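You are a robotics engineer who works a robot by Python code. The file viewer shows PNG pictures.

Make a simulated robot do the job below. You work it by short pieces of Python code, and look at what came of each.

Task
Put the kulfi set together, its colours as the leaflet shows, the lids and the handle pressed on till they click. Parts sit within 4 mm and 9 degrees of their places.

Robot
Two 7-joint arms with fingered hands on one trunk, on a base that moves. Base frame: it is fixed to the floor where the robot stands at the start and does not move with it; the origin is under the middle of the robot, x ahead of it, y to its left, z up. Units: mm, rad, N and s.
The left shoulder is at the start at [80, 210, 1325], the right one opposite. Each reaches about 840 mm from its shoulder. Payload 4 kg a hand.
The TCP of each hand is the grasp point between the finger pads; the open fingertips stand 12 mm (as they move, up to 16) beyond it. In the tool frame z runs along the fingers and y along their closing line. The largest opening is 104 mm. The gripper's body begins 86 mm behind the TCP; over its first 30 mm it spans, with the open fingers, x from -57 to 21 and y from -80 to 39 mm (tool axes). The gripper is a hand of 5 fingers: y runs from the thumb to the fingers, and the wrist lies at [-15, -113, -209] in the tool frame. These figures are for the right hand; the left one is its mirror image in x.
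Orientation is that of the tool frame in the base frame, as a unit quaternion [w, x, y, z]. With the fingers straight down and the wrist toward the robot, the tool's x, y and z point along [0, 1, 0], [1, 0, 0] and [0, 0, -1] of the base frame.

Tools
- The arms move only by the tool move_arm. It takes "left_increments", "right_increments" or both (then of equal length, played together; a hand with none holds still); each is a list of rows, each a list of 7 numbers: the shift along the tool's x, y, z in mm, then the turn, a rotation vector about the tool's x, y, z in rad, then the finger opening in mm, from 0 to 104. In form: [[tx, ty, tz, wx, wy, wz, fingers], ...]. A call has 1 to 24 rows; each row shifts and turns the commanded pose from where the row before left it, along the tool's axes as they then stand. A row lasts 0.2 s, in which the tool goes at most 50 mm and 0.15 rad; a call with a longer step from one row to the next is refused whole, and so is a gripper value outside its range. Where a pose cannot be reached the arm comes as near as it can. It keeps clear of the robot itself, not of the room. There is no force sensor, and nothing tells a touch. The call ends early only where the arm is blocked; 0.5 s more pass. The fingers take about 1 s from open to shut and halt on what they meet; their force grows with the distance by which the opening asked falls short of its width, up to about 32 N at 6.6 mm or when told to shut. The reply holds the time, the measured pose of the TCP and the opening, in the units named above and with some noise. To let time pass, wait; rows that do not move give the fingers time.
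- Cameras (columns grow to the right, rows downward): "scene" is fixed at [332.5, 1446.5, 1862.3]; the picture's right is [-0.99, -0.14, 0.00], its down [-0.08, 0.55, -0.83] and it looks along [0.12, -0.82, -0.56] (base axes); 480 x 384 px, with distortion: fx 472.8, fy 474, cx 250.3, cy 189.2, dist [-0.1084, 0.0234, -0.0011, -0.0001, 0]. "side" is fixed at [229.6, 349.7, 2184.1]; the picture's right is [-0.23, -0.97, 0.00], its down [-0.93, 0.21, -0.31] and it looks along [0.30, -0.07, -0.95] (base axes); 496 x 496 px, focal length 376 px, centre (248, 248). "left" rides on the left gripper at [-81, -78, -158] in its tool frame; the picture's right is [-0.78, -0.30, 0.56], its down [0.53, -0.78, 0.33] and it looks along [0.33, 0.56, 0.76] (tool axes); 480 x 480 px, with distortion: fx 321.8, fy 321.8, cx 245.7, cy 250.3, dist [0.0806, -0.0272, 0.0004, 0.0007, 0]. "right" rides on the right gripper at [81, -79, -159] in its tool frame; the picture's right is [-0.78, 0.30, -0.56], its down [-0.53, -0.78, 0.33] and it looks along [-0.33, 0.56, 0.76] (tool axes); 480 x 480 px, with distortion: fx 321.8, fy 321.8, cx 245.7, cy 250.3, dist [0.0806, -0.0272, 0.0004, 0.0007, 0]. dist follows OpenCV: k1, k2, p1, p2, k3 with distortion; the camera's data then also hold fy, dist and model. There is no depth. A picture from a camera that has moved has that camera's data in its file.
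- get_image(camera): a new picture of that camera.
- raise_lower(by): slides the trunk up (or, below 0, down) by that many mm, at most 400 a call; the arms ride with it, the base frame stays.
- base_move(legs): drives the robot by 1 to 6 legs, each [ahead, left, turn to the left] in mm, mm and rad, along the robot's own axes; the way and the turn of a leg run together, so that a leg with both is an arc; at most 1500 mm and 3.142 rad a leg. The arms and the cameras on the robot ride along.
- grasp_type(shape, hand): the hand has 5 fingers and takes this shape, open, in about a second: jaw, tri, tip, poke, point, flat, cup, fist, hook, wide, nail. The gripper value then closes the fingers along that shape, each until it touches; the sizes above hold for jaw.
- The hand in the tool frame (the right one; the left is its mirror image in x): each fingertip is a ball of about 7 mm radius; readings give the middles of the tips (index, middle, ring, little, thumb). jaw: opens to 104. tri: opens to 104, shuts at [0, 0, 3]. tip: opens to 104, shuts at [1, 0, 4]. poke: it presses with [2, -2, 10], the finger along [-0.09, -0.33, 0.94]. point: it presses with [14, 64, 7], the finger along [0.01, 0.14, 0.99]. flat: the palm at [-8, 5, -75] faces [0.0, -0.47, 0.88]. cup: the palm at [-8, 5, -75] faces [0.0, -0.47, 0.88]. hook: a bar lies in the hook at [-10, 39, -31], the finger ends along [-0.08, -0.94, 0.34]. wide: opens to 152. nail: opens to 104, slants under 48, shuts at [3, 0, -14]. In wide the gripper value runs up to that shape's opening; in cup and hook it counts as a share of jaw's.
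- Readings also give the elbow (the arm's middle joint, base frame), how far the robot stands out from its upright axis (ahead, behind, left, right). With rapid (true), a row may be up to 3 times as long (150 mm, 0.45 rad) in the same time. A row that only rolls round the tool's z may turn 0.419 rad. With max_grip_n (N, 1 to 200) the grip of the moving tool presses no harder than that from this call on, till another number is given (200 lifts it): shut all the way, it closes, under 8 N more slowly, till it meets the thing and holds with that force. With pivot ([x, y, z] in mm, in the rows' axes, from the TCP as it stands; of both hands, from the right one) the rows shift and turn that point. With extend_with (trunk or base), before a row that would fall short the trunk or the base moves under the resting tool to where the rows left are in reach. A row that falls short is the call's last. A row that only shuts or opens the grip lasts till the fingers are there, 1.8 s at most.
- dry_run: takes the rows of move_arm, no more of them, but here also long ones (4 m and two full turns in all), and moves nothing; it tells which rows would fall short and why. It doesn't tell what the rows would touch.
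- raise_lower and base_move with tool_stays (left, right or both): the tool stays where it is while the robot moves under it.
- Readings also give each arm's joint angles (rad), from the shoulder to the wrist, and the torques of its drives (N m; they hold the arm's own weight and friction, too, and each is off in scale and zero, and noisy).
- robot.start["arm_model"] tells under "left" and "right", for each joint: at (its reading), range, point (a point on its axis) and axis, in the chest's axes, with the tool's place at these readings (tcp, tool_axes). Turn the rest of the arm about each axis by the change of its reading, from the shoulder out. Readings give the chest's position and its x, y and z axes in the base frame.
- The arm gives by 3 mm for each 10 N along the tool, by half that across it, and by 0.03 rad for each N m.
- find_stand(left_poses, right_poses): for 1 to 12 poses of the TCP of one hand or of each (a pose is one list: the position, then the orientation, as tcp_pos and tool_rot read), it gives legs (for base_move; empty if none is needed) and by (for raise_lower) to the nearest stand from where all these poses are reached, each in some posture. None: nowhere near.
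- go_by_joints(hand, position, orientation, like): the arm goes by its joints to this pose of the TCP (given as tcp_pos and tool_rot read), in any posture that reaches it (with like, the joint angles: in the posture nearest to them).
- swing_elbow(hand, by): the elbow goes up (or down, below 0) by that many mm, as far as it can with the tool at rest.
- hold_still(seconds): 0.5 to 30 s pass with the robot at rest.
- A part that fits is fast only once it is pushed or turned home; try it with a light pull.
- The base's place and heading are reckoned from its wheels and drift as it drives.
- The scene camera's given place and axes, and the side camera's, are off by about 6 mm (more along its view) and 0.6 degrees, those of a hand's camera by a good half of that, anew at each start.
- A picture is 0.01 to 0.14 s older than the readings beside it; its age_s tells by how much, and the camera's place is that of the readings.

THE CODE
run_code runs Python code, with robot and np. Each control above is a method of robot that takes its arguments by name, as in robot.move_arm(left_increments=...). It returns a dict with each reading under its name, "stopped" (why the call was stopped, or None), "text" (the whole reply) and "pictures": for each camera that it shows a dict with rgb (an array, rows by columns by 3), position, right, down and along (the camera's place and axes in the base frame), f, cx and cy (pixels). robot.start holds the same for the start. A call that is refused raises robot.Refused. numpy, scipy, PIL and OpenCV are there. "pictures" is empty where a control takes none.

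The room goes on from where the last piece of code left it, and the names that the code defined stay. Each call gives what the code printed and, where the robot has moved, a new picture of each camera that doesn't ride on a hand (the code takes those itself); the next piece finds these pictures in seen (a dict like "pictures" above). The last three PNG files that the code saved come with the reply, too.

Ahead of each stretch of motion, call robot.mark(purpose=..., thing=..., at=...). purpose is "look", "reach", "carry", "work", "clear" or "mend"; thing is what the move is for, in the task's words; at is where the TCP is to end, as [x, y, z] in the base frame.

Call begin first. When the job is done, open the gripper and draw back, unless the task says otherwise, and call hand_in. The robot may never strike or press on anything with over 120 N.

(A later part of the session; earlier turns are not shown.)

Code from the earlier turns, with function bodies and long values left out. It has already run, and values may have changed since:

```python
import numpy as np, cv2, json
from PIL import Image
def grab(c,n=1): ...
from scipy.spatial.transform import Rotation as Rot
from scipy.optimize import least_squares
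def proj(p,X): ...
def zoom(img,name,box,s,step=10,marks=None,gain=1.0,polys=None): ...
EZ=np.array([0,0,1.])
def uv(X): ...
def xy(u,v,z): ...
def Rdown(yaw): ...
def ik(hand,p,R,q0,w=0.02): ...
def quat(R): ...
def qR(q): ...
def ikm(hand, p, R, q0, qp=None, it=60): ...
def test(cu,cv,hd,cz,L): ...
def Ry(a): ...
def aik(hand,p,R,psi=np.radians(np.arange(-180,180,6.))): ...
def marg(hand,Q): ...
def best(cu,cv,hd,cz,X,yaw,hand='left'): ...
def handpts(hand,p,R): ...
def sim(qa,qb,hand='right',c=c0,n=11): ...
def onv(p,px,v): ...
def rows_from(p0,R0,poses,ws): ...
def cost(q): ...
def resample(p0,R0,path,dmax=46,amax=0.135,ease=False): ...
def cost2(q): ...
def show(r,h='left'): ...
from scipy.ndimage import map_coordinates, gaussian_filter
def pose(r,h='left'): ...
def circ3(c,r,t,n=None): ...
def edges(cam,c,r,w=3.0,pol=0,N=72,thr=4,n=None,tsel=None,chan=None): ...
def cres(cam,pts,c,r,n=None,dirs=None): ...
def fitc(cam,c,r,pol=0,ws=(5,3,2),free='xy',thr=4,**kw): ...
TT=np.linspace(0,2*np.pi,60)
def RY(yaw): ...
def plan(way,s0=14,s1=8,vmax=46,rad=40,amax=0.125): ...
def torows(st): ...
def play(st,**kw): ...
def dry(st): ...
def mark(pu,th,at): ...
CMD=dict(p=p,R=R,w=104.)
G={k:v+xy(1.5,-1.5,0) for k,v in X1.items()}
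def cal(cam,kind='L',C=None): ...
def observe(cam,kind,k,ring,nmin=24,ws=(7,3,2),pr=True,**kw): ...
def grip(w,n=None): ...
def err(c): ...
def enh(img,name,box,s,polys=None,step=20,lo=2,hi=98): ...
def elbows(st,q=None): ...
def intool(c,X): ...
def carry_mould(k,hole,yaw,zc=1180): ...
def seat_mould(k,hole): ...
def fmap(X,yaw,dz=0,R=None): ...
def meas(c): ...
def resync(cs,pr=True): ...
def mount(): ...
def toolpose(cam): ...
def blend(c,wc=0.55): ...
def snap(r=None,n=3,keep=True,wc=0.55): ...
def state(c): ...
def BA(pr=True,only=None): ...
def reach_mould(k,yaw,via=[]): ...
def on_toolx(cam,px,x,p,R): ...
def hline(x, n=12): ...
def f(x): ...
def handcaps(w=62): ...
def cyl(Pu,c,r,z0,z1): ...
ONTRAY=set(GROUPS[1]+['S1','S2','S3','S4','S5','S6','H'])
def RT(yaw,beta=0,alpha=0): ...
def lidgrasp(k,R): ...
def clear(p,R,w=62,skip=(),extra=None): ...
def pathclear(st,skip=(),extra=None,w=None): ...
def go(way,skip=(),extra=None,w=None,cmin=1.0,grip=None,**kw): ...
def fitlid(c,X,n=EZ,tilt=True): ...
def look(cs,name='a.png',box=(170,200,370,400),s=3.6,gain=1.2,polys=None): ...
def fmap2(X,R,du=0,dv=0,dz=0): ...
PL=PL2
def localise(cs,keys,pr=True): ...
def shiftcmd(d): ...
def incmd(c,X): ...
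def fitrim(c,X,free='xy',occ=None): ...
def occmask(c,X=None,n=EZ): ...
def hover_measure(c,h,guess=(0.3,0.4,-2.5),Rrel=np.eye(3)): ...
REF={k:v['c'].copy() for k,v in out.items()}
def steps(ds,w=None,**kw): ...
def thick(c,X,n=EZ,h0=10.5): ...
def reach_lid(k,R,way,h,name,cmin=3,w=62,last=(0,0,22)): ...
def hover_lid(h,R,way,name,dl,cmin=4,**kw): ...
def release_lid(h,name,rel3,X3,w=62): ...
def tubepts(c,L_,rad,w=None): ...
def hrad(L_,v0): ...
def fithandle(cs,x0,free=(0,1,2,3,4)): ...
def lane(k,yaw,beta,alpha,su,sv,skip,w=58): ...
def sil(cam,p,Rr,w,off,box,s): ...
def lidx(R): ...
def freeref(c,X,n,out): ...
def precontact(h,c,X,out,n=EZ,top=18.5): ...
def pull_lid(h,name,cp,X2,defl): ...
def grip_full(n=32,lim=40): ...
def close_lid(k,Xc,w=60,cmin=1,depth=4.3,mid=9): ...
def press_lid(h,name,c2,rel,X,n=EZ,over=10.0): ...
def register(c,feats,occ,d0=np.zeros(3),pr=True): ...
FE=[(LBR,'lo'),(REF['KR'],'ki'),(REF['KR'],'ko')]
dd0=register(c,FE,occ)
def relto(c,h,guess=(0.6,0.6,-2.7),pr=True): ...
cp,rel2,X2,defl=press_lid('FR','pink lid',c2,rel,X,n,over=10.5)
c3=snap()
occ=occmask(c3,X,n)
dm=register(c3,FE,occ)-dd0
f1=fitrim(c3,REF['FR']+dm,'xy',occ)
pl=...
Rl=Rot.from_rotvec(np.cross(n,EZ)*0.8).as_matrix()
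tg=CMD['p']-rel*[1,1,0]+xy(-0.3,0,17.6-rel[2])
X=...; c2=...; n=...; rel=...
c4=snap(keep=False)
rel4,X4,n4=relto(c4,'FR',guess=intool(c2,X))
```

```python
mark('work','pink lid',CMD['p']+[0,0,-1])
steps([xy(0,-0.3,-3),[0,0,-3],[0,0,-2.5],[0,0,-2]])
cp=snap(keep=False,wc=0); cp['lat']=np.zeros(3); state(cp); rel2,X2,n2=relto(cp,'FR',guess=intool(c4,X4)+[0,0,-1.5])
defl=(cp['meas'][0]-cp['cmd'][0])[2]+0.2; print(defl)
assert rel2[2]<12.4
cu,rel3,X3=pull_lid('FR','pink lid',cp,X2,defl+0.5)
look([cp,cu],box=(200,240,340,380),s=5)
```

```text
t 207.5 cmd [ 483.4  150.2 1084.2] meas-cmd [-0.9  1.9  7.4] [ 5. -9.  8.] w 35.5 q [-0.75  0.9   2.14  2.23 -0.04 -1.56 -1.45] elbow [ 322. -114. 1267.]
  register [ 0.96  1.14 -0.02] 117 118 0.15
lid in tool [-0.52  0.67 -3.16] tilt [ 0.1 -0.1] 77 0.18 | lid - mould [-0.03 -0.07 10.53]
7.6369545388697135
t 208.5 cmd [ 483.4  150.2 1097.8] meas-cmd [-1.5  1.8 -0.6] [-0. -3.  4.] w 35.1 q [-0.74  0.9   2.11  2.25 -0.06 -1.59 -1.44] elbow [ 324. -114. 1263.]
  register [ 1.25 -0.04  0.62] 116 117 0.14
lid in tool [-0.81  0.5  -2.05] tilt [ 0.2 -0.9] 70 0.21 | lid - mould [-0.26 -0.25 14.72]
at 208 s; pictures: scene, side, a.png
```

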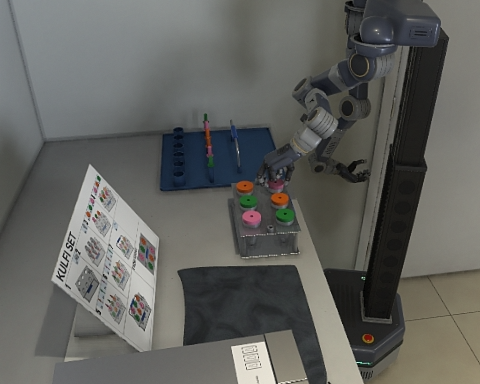

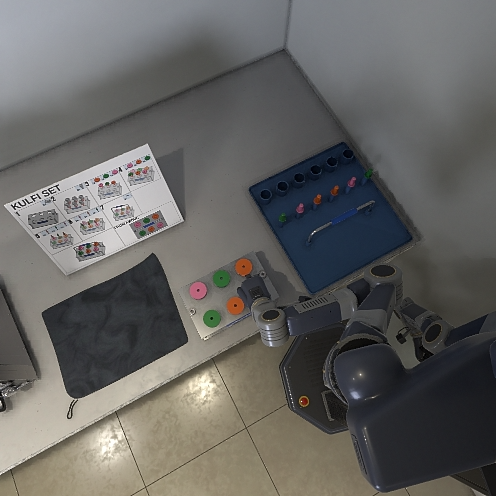

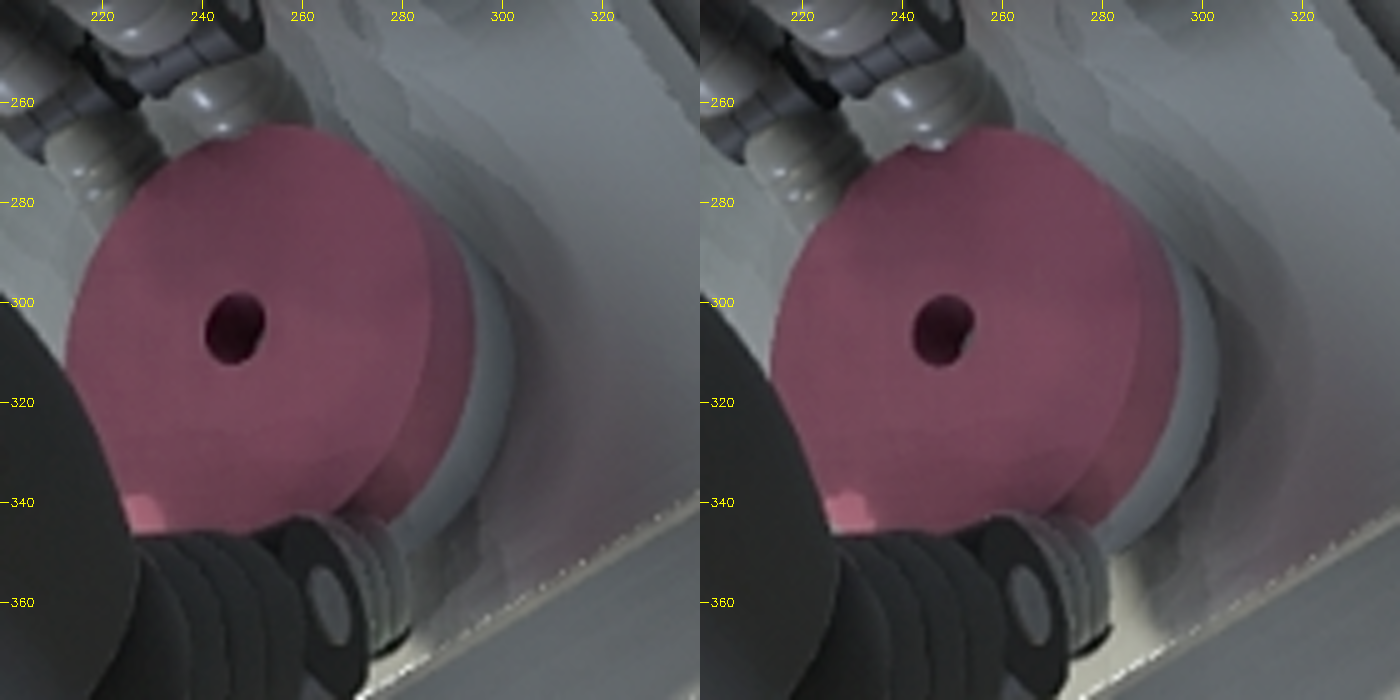

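```python
c=release_lid('FR','pink lid',rel3+[0,0,0.4],X3,w=60)
byT={x['r']['t']:x for x in PL}
def stickfit(c,k,pr=True,z=1062.5):
    """collar's top edge and knob of a standing stick, by colour edges"""
    q=cal(c); X=G[k]*[1,1,0]+[0,0,z]; v=q['position']-X; a0=np.arctan2(v[1],v[0])
    f1=fitc(q,X,12,free='xyr',ws=(4,2.5,1.5),thr=2.5,tsel=lambda t:np.abs((t-a0+np.pi)%(2*np.pi)-np.pi)<2.4)
    return f1
ims=[]
for t,k in [(176.7,'S4'),(175.2,'S4'),(137.4,'S5'),(194.3,'S1')]:
    c_=byT[t]; q=cal(c_); u_,v_=proj(q,G[k]-[0,0,22])[0].astype(int); bx=(max(u_-60,0),min(max(v_-45,0),390),max(u_-60,0)+120,min(max(v_-45,0),390)+90)
    pl=[proj(q,circ3(G[k]+[0,0,dz],rr,TT)) for dz,rr in [(-2,6),(-33,12),(-36,12)]]
    ims.append(np.hstack([zoom(c_['rgb'],None,bx,5,step=20,gain=1.5),zoom(c_['rgb'],None,bx,5,step=20,gain=1.5,polys=pl)]))
Image.fromarray(np.vstack(ims[:2])).save('a.png'); Image.fromarray(np.vstack(ims[2:])).save('b.png')
```

```text
t 210.8 cmd [ 483.6  150.4 1093.7] meas-cmd [-2.5  1.  -0.3] [-2. -1.  4.] w 60.4 q [-0.75  0.9   2.12  2.24 -0.05 -1.58 -1.44] elbow [ 323. -114. 1266.]
lid FR [ 484.29  150.87 1095.32] [ 0.2 -0.1] 90 0.12
at 211 s; pictures: scene, side, a.png, b.png
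```

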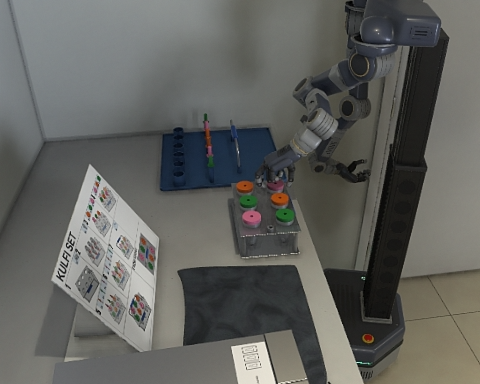

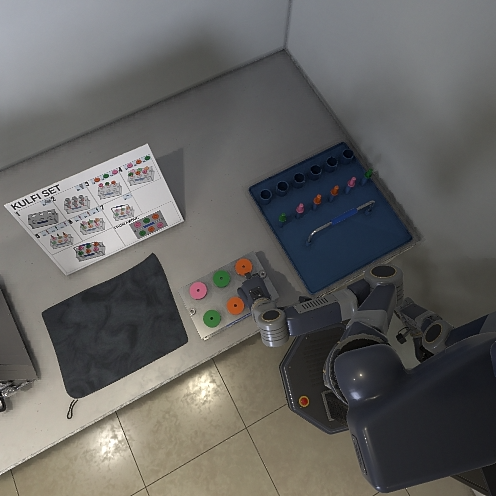

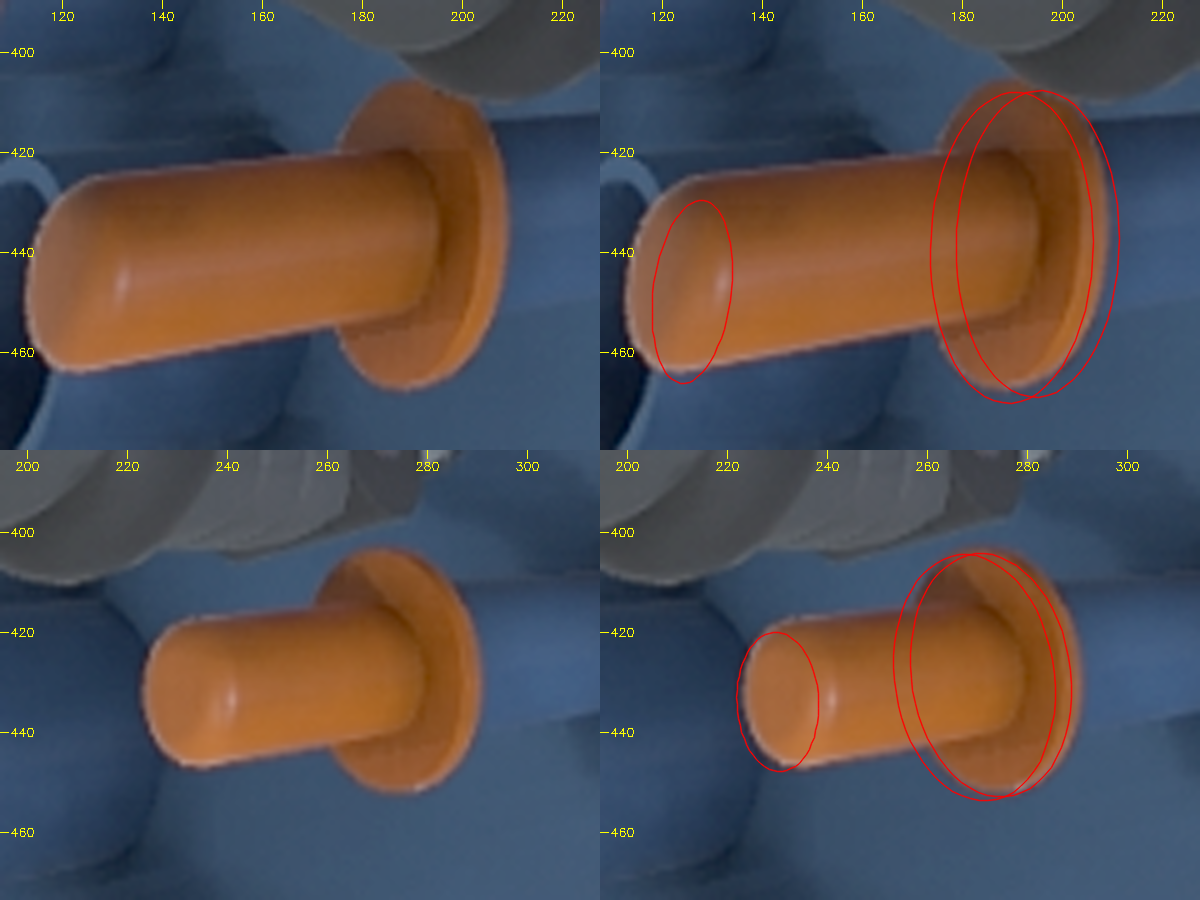

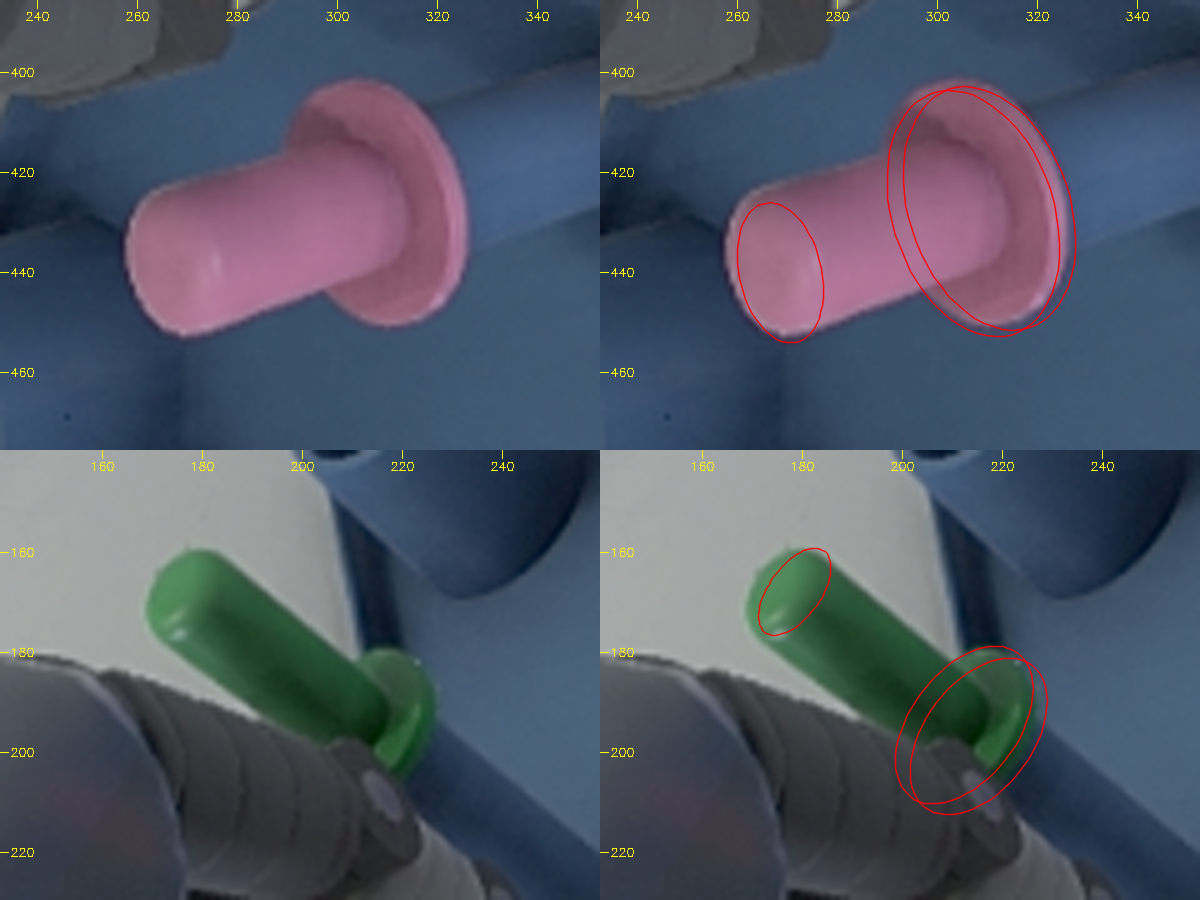

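```python
SD=dict(rk=6.5,hk=34.,rc=12.,tc=2.5,rp=3.2,L=60.)
CH=dict(green=(-.5,1,-.5),orange=(1,0,-1),pink=(1,-1,0))
SCOL=dict(S1='green',S2='pink',S3='orange',S4='orange',S5='pink',S6='green')
T48=np.linspace(0,2*np.pi,48,endpoint=False)
def stickparts(X,n,D,pin):
    rk,hk=D['rk'],D['hk']
    parts=[[(0,rk),(hk-2.5,rk),(hk-.75,rk-.75),(hk,rk-2.5)],[(0,D['rc']),(-D['tc'],D['rc'])]]
    if pin:
        rp=D['rp']; rt=D.get('rt',rp); L=D['L']+D['tc']; tl=D.get('tl',rp)
        parts.append([(-D['tc'],rp),(-L+tl,rp),(-L+0.29*rt,0.71*rt),(-L,0.1*rt)] if 'rt' not in D else [(-D['tc'],rp),(-L+tl,rp),(-L,rt)])
    return [np.vstack([circ3(X+n*h,r,T48,n) for h,r in pt]) for pt in parts]
def hulls(q,parts): return [cv2.convexHull(proj(q,p_).astype(np.float32))[:,0].astype(float) for p_ in parts]
def sdist(H,pts):
    out=[]
    for h in H:
        a=h; b=np.roll(h,-1,0); e=b-a; ln=np.linalg.norm(e,axis=1); k=ln>1e-6; a,e,ln=a[k],e[k],ln[k]; nr=np.c_[e[:,1],-e[:,0]]/ln[:,None]
        nr*=np.sign(((a-h.mean(0))*nr).sum(1))[:,None]; out.append(((pts[:,None]-a[None])*nr[None]).sum(2).max(1))
    return np.min(out,0)
def siledges(c,H,chan,w,thr=4,occ=None):
    img=c['rgb'].astype(np.float32)@np.array(chan,np.float32); out=[]; s=np.arange(-w-1,w+1.01,0.2)
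    for h in H:
        hh=np.vstack([h,h[:1]]); ss=np.r_[0,np.cumsum(np.linalg.norm(np.diff(hh,axis=0),axis=1))]; t=np.arange(0,ss[-1],1.3)
        F=lambda t:np.c_[np.interp(t%ss[-1],ss,hh[:,0]),np.interp(t%ss[-1],ss,hh[:,1])]
        a=F(t); tg=F(t+.7)-F(t-.7); tg/=np.linalg.norm(tg,axis=1)[:,None]; nr=np.c_[tg[:,1],-tg[:,0]]; nr*=np.sign(((a-h.mean(0))*nr).sum(1))[:,None]
        for a_,n_ in zip(a[sdist(H,a+nr*2.5)>1.5],nr[sdist(H,a+nr*2.5)>1.5]):
            if not(6<a_[0]<474 and 6<a_[1]<474): continue
            pts=a_+s[:,None]*n_; g=-np.gradient(gaussian_filter(map_coordinates(img,[pts[:,1],pts[:,0]],order=1,mode='nearest'),2.5),0.2)
            j=np.argmax(g[5:-5])+5
            if g[j]>thr and 5<j<len(s)-6:
                e=a_+n_*(s[j]+0.1*(g[j-1]-g[j+1])/(g[j-1]-2*g[j]+g[j+1]-1e-9))
                if occ is None or not occ[int(round(e[1])),int(round(e[0]))]: out.append(e)
    return np.array(out).reshape(-1,2)
def fitstick(c,X,col,n=EZ,pin=False,sp=(3,3,3),st_=0.01,dims=(),occ=None,ws=(6,3,2),thr=4,D=None):
    q=cal(c); X0=np.array(X,float); n0=np.array(n,float); D=dict(SD if D is None else D); x=np.r_[np.zeros(5),[D[k] for k in dims]]; x0=x.copy()
    def un(x):
        nn=n0+np.r_[x[3:5],0]; return X0+x[:3],nn/np.linalg.norm(nn),{**D,**dict(zip(dims,x[5:]))}
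    for w in ws:
        pts=siledges(c,hulls(q,stickparts(*un(x),pin)),CH[col],w,thr,occ)
        s=least_squares(lambda x:np.r_[sdist(hulls(q,stickparts(*un(x),pin)),pts),0.3*x[:3]/sp,0.3*x[3:5]/st_,0.05*(x[5:]-x0[5:])],x,loss='cauchy',f_scale=0.35,x_scale=np.r_[1,1,1,.02,.02,np.ones(len(dims))],diff_step=None,jac=lambda x:np.stack([(np.r_[sdist(hulls(q,stickparts(*un(x+e),pin)),pts),0.3*(x+e)[:3]/sp,0.3*(x+e)[3:5]/st_,0.05*((x+e)[5:]-x0[5:])]-np.r_[sdist(hulls(q,stickparts(*un(x-e),pin)),pts),0.3*(x-e)[:3]/sp,0.3*(x-e)[3:5]/st_,0.05*((x-e)[5:]-x0[5:])])/(2*e.sum()) for e in np.diag(np.r_[.05,.05,.05,.001,.001,np.full(len(dims),.05)])],1),max_nfev=12); x=s.x
    X,nn,D=un(x); ok=np.abs(s.fun[:len(pts)])<0.7
    return dict(X=X,n=nn,D=D,cnt=int(ok.sum()),of=len(pts),rms=round(float(np.sqrt(np.mean(s.fun[:len(pts)][ok]**2))),2),H=[np.vstack([h,h[:1]]) for h in hulls(q,stickparts(X,nn,D,pin))],pts=pts)
def shows(f): print('  stick',uv(f['X']).round(2),'tilt',np.degrees(uv(f['n']))[:2].round(1),{k:round(float(v),2) for k,v in f['D'].items()},f['cnt'],f['of'],f['rms'])
for t,k in [(176.7,'S4'),(175.2,'S4'),(137.4,'S5'),(116.7,'S2'),(116.7,'S3'),(194.3,'S1')]:
    f=fitstick(byT[t],G[k]*[1,1,0]+[0,0,1062.5],SCOL[k],sp=(3,3,1),st_=0.004,dims=('rk','hk','rc','tc')); print(t,k,end=''); shows(f)
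```

```text
176.7 S4  stick [ 667.32 -238.08 1062.76] tilt [-0.3  0.1] {'rk': 6.47, 'hk': 33.31, 'rc': 12.04, 'tc': 2.87, 'rp': 3.2, 'L': 60.0} 202 207 0.13
175.2 S4  stick [ 665.41 -236.1  1062.36] tilt [-0.1 -0.1] {'rk': 6.36, 'hk': 32.54, 'rc': 11.81, 'tc': 2.93, 'rp': 3.2, 'L': 60.0} 148 148 0.09
137.4 S5  stick [ 666.83 -303.58 1062.53] tilt [0.  0.1] {'rk': 6.43, 'hk': 32.63, 'rc': 11.94, 'tc': 2.91, 'rp': 3.2, 'L': 60.0} 152 152 0.09
116.7 S2  stick [ 665.92 -104.46 1062.28] tilt [-0.   0.1] {'rk': 6.47, 'hk': 32.78, 'rc': 11.87, 'tc': 3.11, 'rp': 3.2, 'L': 60.0} 115 115 0.17
116.7 S3  stick [ 665.87 -170.44 1062.25] tilt [-0.   0.1] {'rk': 6.32, 'hk': 32.89, 'rc': 11.95, 'tc': 2.86, 'rp': 3.2, 'L': 60.0} 125 125 0.14
194.3 S1  stick [ 667.35  -37.24 1062.63] tilt [-0.1  0.1] {'rk': 6.33, 'hk': 33.0, 'rc': 12.09, 'tc': 2.63, 'rp': 3.2, 'L': 60.0} 104 106 0.15
at 211 s; pictures: none, as the robot has not moved
```

```python
SD.update(rk=6.45,hk=33.,rc=12.,tc=3.)
for k in SCOL: G[k]=xy(666.5,-38.4-66*(int(k[1])-1),1095.5)
def collar(k): return G[k]-[0,0,33]
GZ=14.0   # the collar's top in the tool's z when gripped
def reach_stick(k,yaw,h,via=[],w0=60):
    R=RT(yaw); tg=collar(k)+[0,0,GZ]; mark('reach',SCOL[k]+' stick',tg)
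    go([(CMD['p']+[0,0,55],CMD['R'],w0,35)]+via+[(tg+[0,0,78],R,40,30),(tg+[0,0,36],R,38)],s0=12,s1=10,skip=(h,'stk'+h),cmin=4)
    c=snap(); state(c); f=fitstick(c,collar(k),SCOL[k],sp=(3,3,1.5),st_=0.004,occ=HANDM2); shows(f); Xc=incmd(c,f['X']); print('  in cmd',uv(Xc).round(1))
    return c,f,Xc
HANDM2=np.zeros((480,480),bool)
c,f,Xc=reach_stick('S2',-15,'FR')
look([c,c],box=(180,220,380,420),s=3.7,polys=[None,f['H']],gain=1.4); print(c['r']['left_fingertips'])
```

```text
rows 13 clearance (14.6, 'stand', 'tip', 0)
t 214.4 cmd [ 666.5 -104.4 1112.5] meas-cmd [-2.8  0.6 -0.6] [-1. -5.  4.] w 38.6 q [-0.99  1.16  1.6   1.56 -0.76 -1.   -0.69] elbow [ 273. -168. 1322.]
  stick [ 667.63 -104.61 1061.41] tilt [-0.2 -0.2] {'rk': 6.45, 'hk': 33.0, 'rc': 12.0, 'tc': 3.0, 'rp': 3.2, 'L': 60.0} 106 106 0.17
  in cmd [ 668.8 -104.8 1061.7]
[[-8.5, 26.3, 4.8], [7.9, 26.2, 4.1], [25.2, -6.6, -54.8], [35.2, -7.9, -62.0], [-0.5, -27.2, 3.9]]
at 214 s; pictures: scene, side, a.png
```

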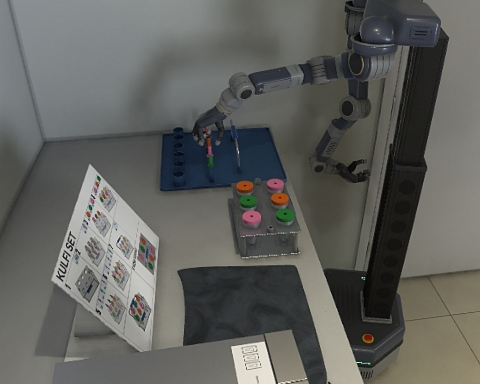

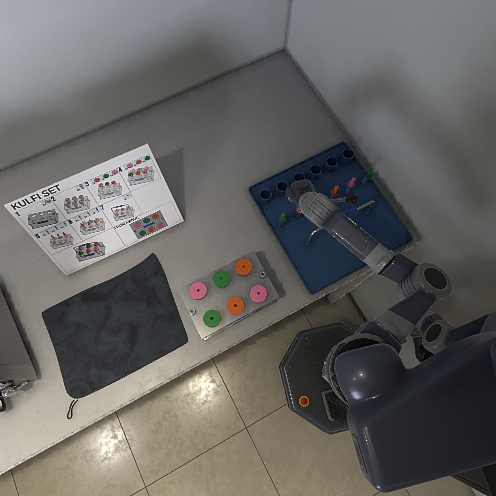

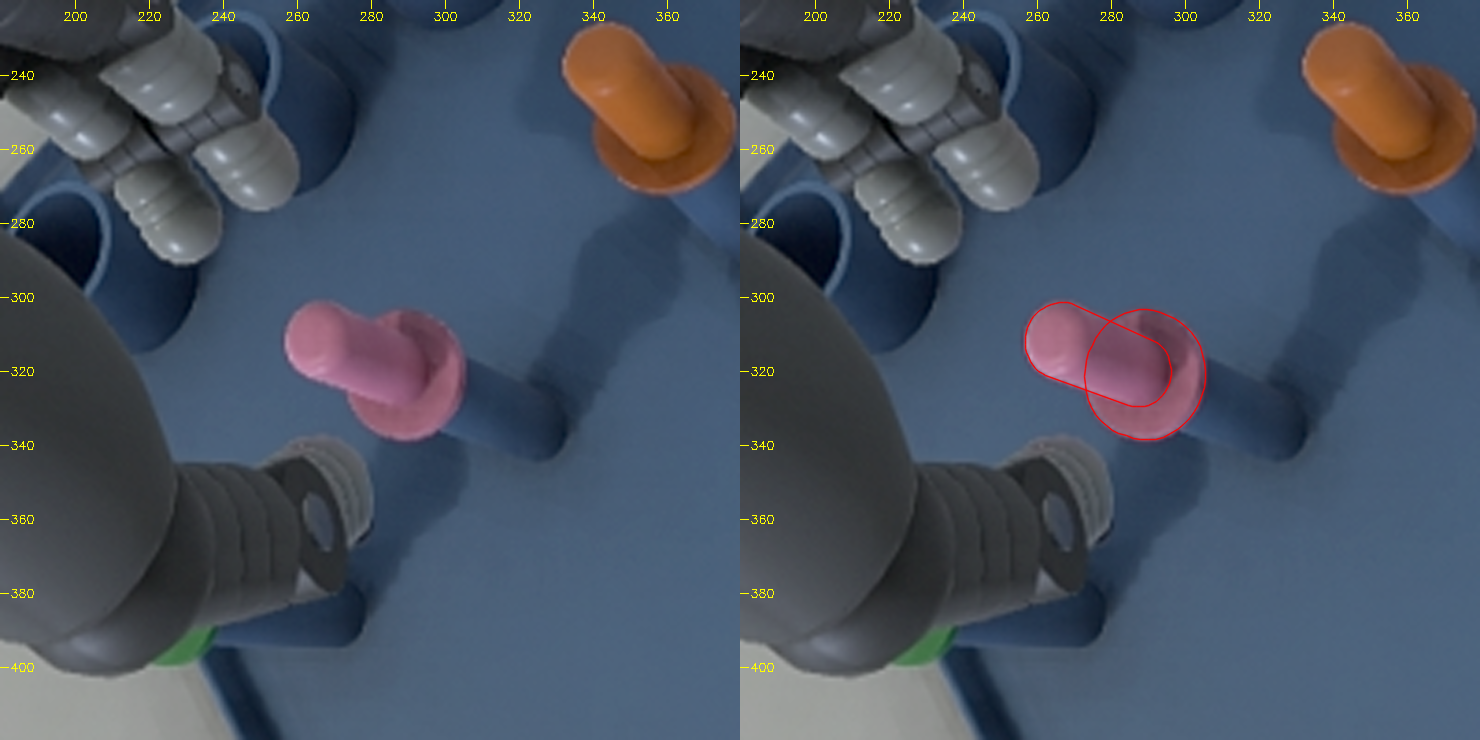

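```python
def close_stick(k,Xc,force=12):
    R=CMD['R']; tg=Xc+[0,0,GZ]-R@[-0.2,1.8,0]
    go([(tg+[0,0,18],R,34,8),(tg,R,28)],skip=(k,'tube'+k[1]),s0=9,s1=6,cmin=3)
    c1=snap(keep=False); state(c1); p,Rr=toolpose(c1); f1=fitstick(c1,p+Rr@[-0.2,1.8,GZ],SCOL[k],sp=(3,3,1.5),st_=0.004); print('  in tool',intool(c1,f1['X']).round(2),f1['cnt'],f1['of'],f1['rms'])
    return c1,f1
c1,f1=close_stick('S2',Xc)
d=intool(c1,f1['X']); assert abs(d[0])<2.5 and abs(d[1]-1.8)<2.5
r=grip_full(12,lim=14); c2=snap(keep=False); state(c2); print(r['left_fingertips'])
f2=fitstick(c2,f1['X'],'pink',sp=(3,3,0.5),st_=0.03,ws=(4,2,1.5)); shows(f2); print('  in tool',intool(c2,f2['X']).round(2))
look([c1,c2,c2],box=(200,250,320,380),s=4.2,polys=[None,None,f2['H']],gain=1.4)
```

```text
rows 4 clearance (20.4, 'S1', 'lit', 3)
t 215.5 cmd [ 667.1 -104.2 1075.7] meas-cmd [-0.4  2.8  0.1] [ 0. -3.  3.] w 27.4 q [-0.98  1.08  1.63  1.49 -0.69 -0.94 -0.69] elbow [ 273. -158. 1302.]
  in tool [-2.31  0.63 14.26] 116 118 0.17
t 217.0 cmd [ 667.1 -104.2 1075.7] meas-cmd [-0.3  2.9  0.5] [ 0. -4.  3.] w 3.1 q [-0.98  1.08  1.63  1.49 -0.69 -0.94 -0.69] elbow [ 273. -158. 1302.]
[[-8.9, 11.7, 4.7], [8.2, 5.0, 3.1], [25.1, -7.4, -55.5], [35.7, -7.7, -62.6], [1.6, -8.8, 3.2]]
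  stick [ 668.23 -105.97 1061.59] tilt [ 2.6 -1.7] {'rk': 6.45, 'hk': 33.0, 'rc': 12.0, 'tc': 3.0, 'rp': 3.2, 'L': 60.0} 100 100 0.17
  in tool [-2.68  2.   14.32]
at 217 s; pictures: scene, side, a.png
```

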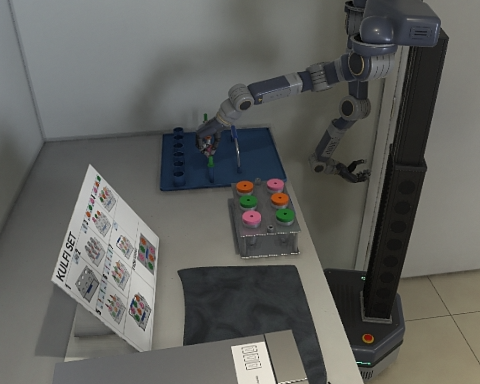

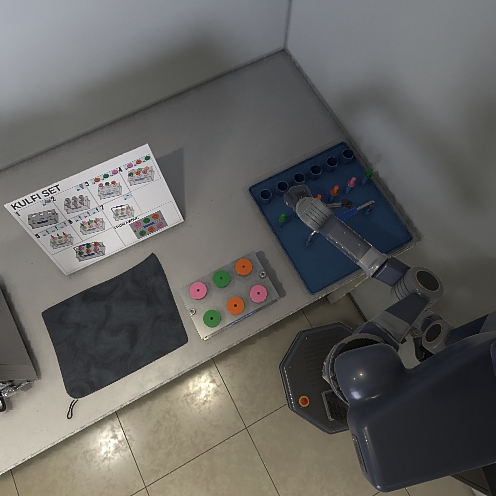

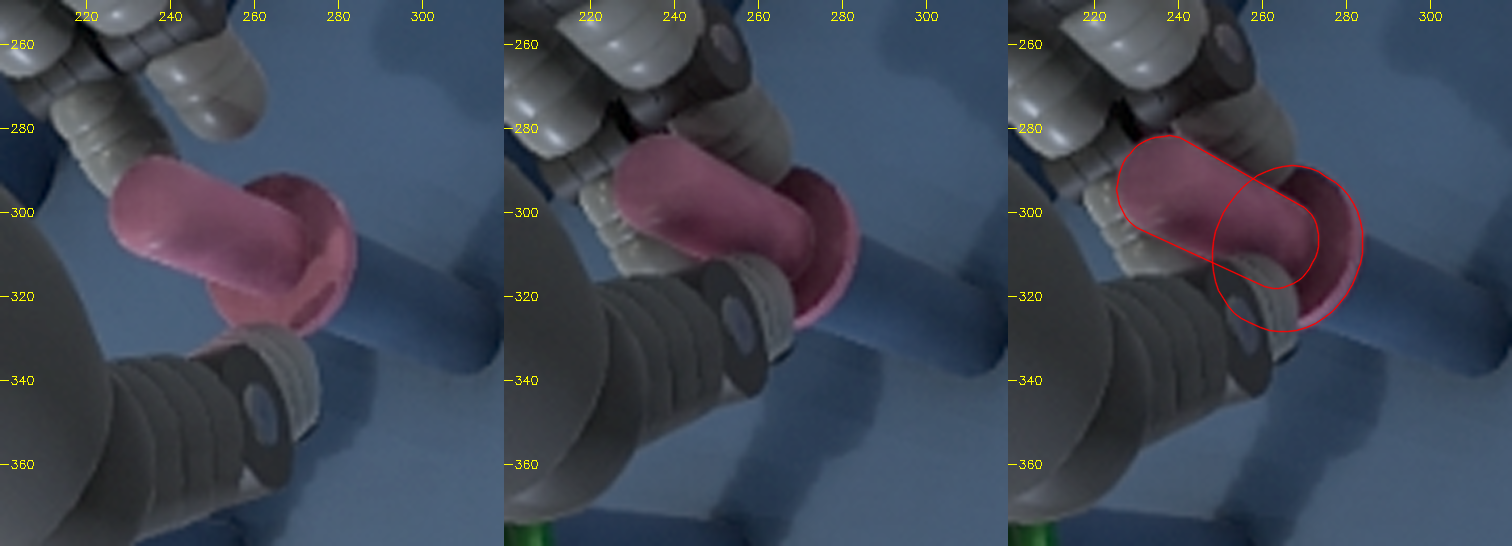

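```python
ONTRAY.discard('S2'); mark('carry','pink stick',G['mBL']+[0,0,28])
p0=CMD['p'].copy()
go([(p0+[0,0,108],CMD['R'],0)],w=14,s0=8,s1=16,vmax=32,skip=('tube2',))
c=snap(); state(c); print(c['r']['left_fingertips'])
p,Rr=toolpose(c); 
look([c],box=(200,250,340,380),s=8,gain=1.4)
sc=grab('scene',6); zoom(sc['rgb'],'b.png',(180,85,250,165),10,gain=1.4);
```

```text
rows 6 clearance (27.5, 'S1', 'lit', 0)
t 218.7 cmd [ 667.1 -104.2 1183.7] meas-cmd [0.3 1.  1.3] [-0. -5.  3.] w 4.4 q [-0.97  1.28  1.48  1.61 -0.9  -1.14 -0.67] elbow [ 286. -178. 1358.]
[[-9.9, 13.1, 4.0], [9.4, 3.8, 2.5], [24.9, -3.4, -65.8], [36.8, -6.0, -71.3], [1.1, -8.3, 1.7]]
at 219 s; pictures: scene, side, a.png, b.png
```

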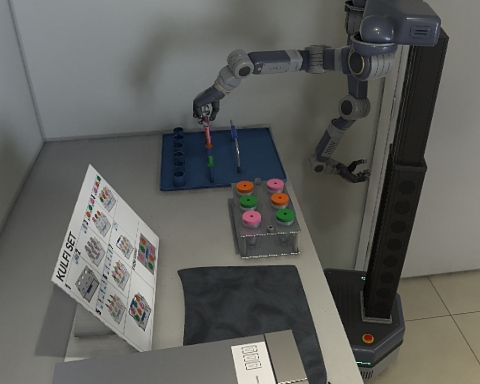

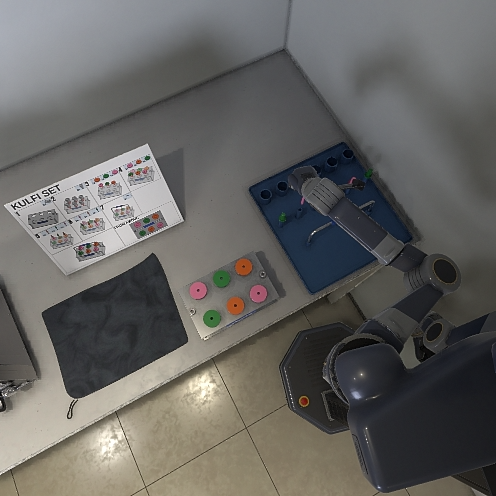

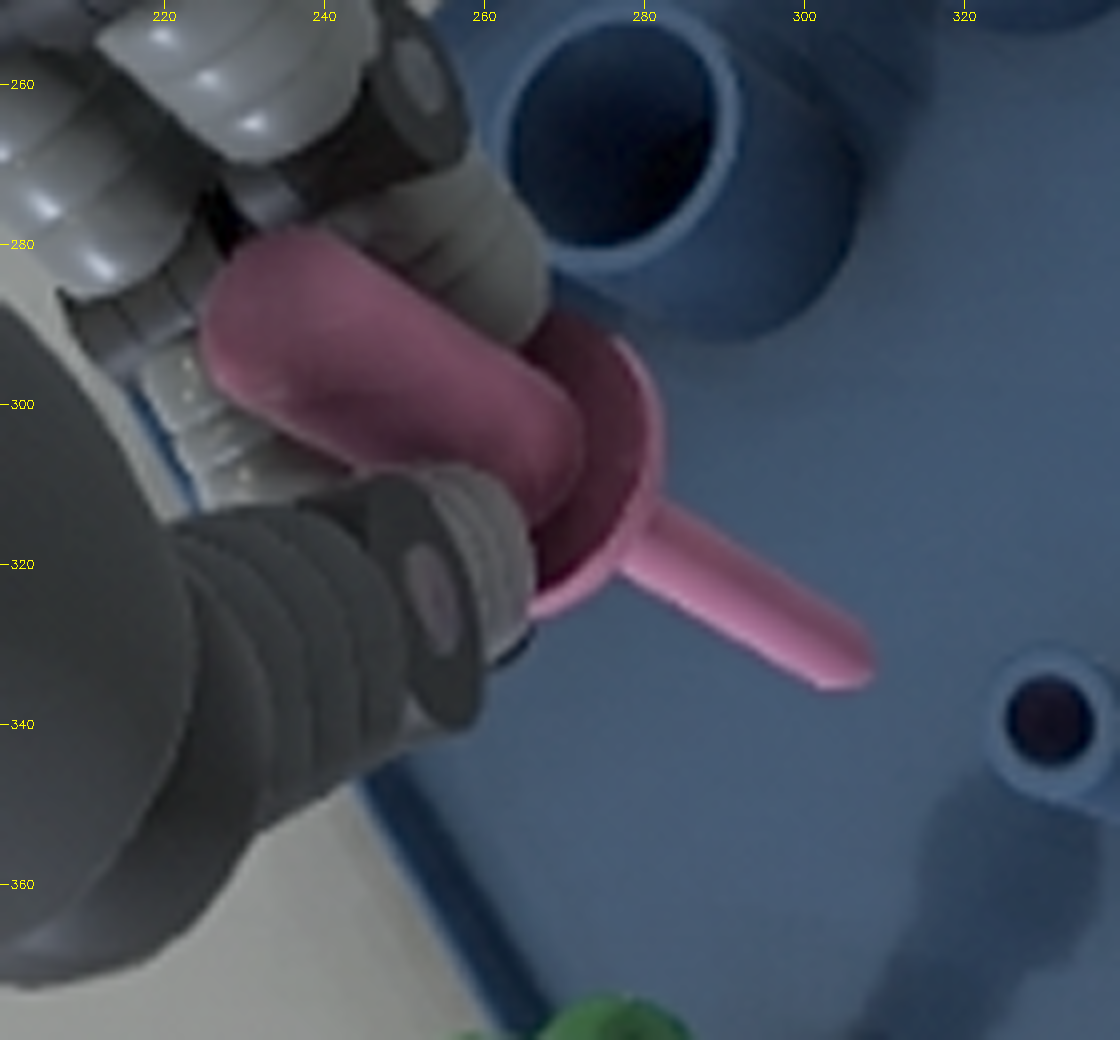

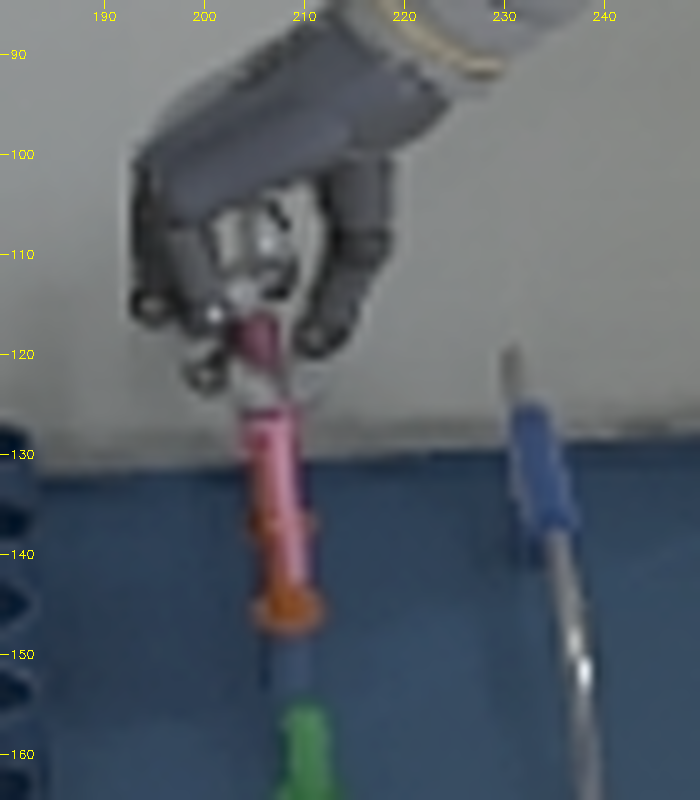

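```python
c=PL[-1]; p,Rr=toolpose(c)
f=fitstick(c,p+Rr@[-2.5,2,14],'pink',pin=True,st_=0.05,dims=('rp','L'))
shows(f); print(intool(c,f['X']).round(2), (Rr.T@f['n']).round(3))
look([c,c],'a.png',box=(220,200,380,380),s=4.5,polys=[None,f['H']])
```

```text
  stick [ 669.27 -106.91 1170.85] tilt [ 4.  -3.5] {'rk': 6.45, 'hk': 33.0, 'rc': 12.0, 'tc': 3.0, 'rp': 3.52, 'L': 60.77} 144 145 0.16
[-2.61  2.77 13.42] [-0.041  0.086 -0.995]
at 219 s; pictures: a.png
```

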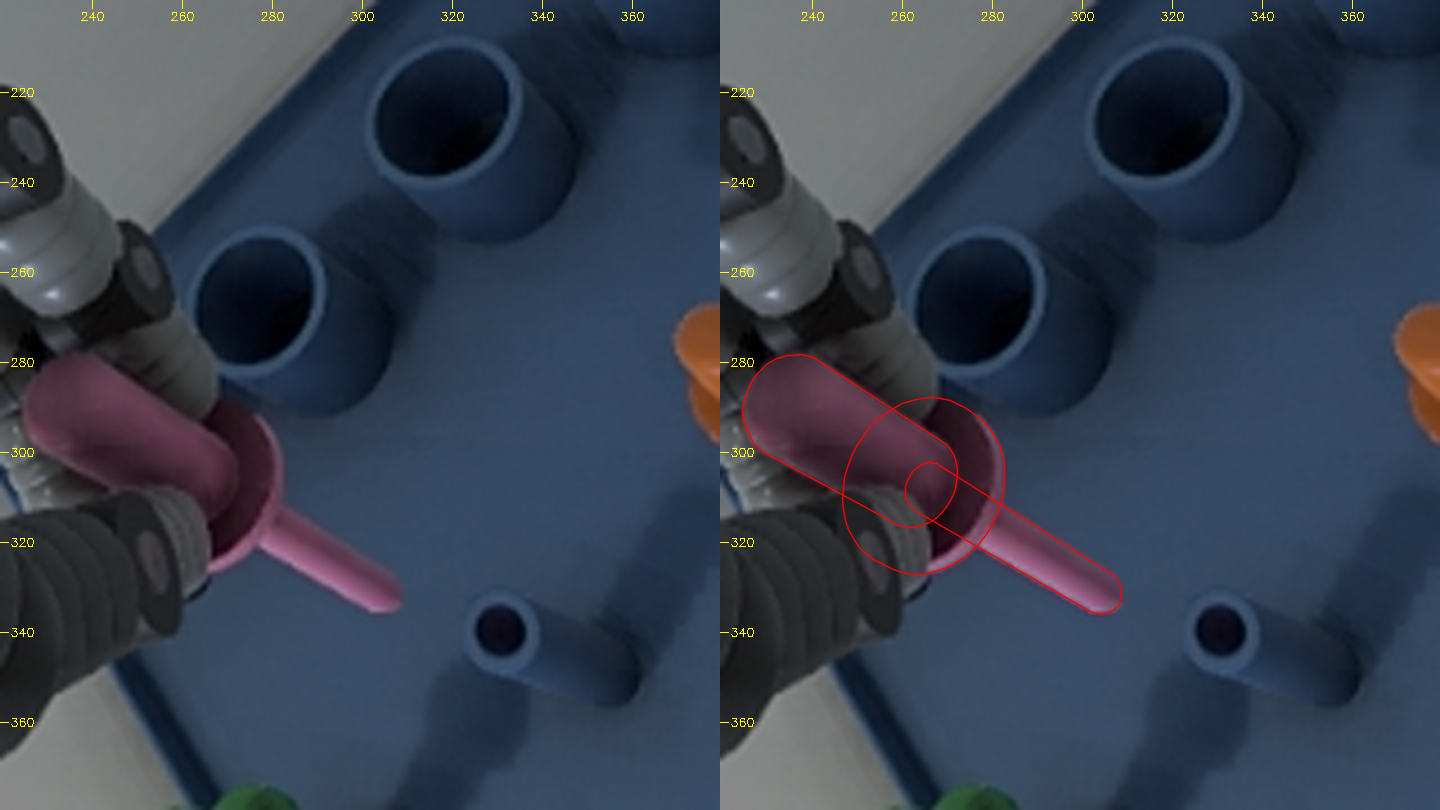

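```python
c=snap(n=8); state(c); p,Rr=toolpose(c)
D0=dict(SD,rp=3.5,rt=1.5,tl=5.0,L=61)
for dims in [('rp','L','rt','tl'),('rp','L','rt','tl','hk'),('rp','L','rt','tl','rk','rc','tc')]:
    f=fitstick(c,p+Rr@[-2.6,2.7,13.5],'pink',n=Rr@[-0.04,0.08,-0.995],pin=True,st_=0.2,dims=dims,D=D0)
    shows(f); print(intool(c,f['X']).round(2), (Rr.T@f['n']).round(3), 'tip',intool(c,f['X']-f['n']*(f['D']['L']+3)).round(2))
look([c,c],'a.png',box=(220,265,320,350),s=7.5,polys=[None,f['H']])
sc=grab('scene',8); sd=grab('side',8)
for nm,cc in (('scene',sc),('side',sd)):
    print(nm,proj(cc,f['X'][None]))
x,y=proj(sc,f['X'][None])[0]; x2,y2=proj(sd,f['X'][None])[0]
a=zoom(sc['rgb'],None,(int(x)-30,int(y)-30,int(x)+30,int(y)+30),11,step=10); b=zoom(sd['rgb'],None,(int(x2)-30,int(y2)-30,int(x2)+30,int(y2)+30),11,step=10)
Image.fromarray(np.hstack([a,b])).save('b.png')
```

```text
t 218.7 cmd [ 667.1 -104.2 1183.7] meas-cmd [0.3 1.  1.3] [-0. -5.  3.] w 4.4 q [-0.97  1.28  1.48  1.61 -0.9  -1.14 -0.67] elbow [ 286. -178. 1358.]
  stick [ 669.15 -106.96 1171.08] tilt [ 3.7 -3.6] {'rk': 6.45, 'hk': 33.0, 'rc': 12.0, 'tc': 3.0, 'rp': 3.54, 'L': 61.13, 'rt': 2.24, 'tl': 3.99} 145 145 0.15
[-2.68  2.67 13.18] [-0.043  0.081 -0.996] tip [ 0.08 -2.54 77.04]
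  stick [ 668.2  -107.43 1172.54] tilt [ 7.8 -2. ] {'rk': 6.45, 'hk': 30.77, 'rc': 12.0, 'tc': 3.0, 'rp': 3.42, 'L': 52.63, 'rt': 2.09, 'tl': 3.79} 147 148 0.12
[-3.38  1.88 11.72] [ 0.002  0.143 -0.99 ] tip [-3.47 -6.06 66.78]
  stick [ 669.43 -106.71 1169.63] tilt [ 5.5 -2.9] {'rk': 6.5, 'hk': 33.0, 'rc': 12.26, 'tc': 1.9, 'rp': 3.51, 'L': 57.57, 'rt': 2.31, 'tl': 3.69} 147 148 0.14
[-2.37  2.87 14.64] [-0.023  0.108 -0.994] tip [-0.95 -3.68 74.83]
scene [[207.6947913  125.12605832]]
side [[304.16335929 194.92770443]]
at 219 s; pictures: a.png, b.png
```

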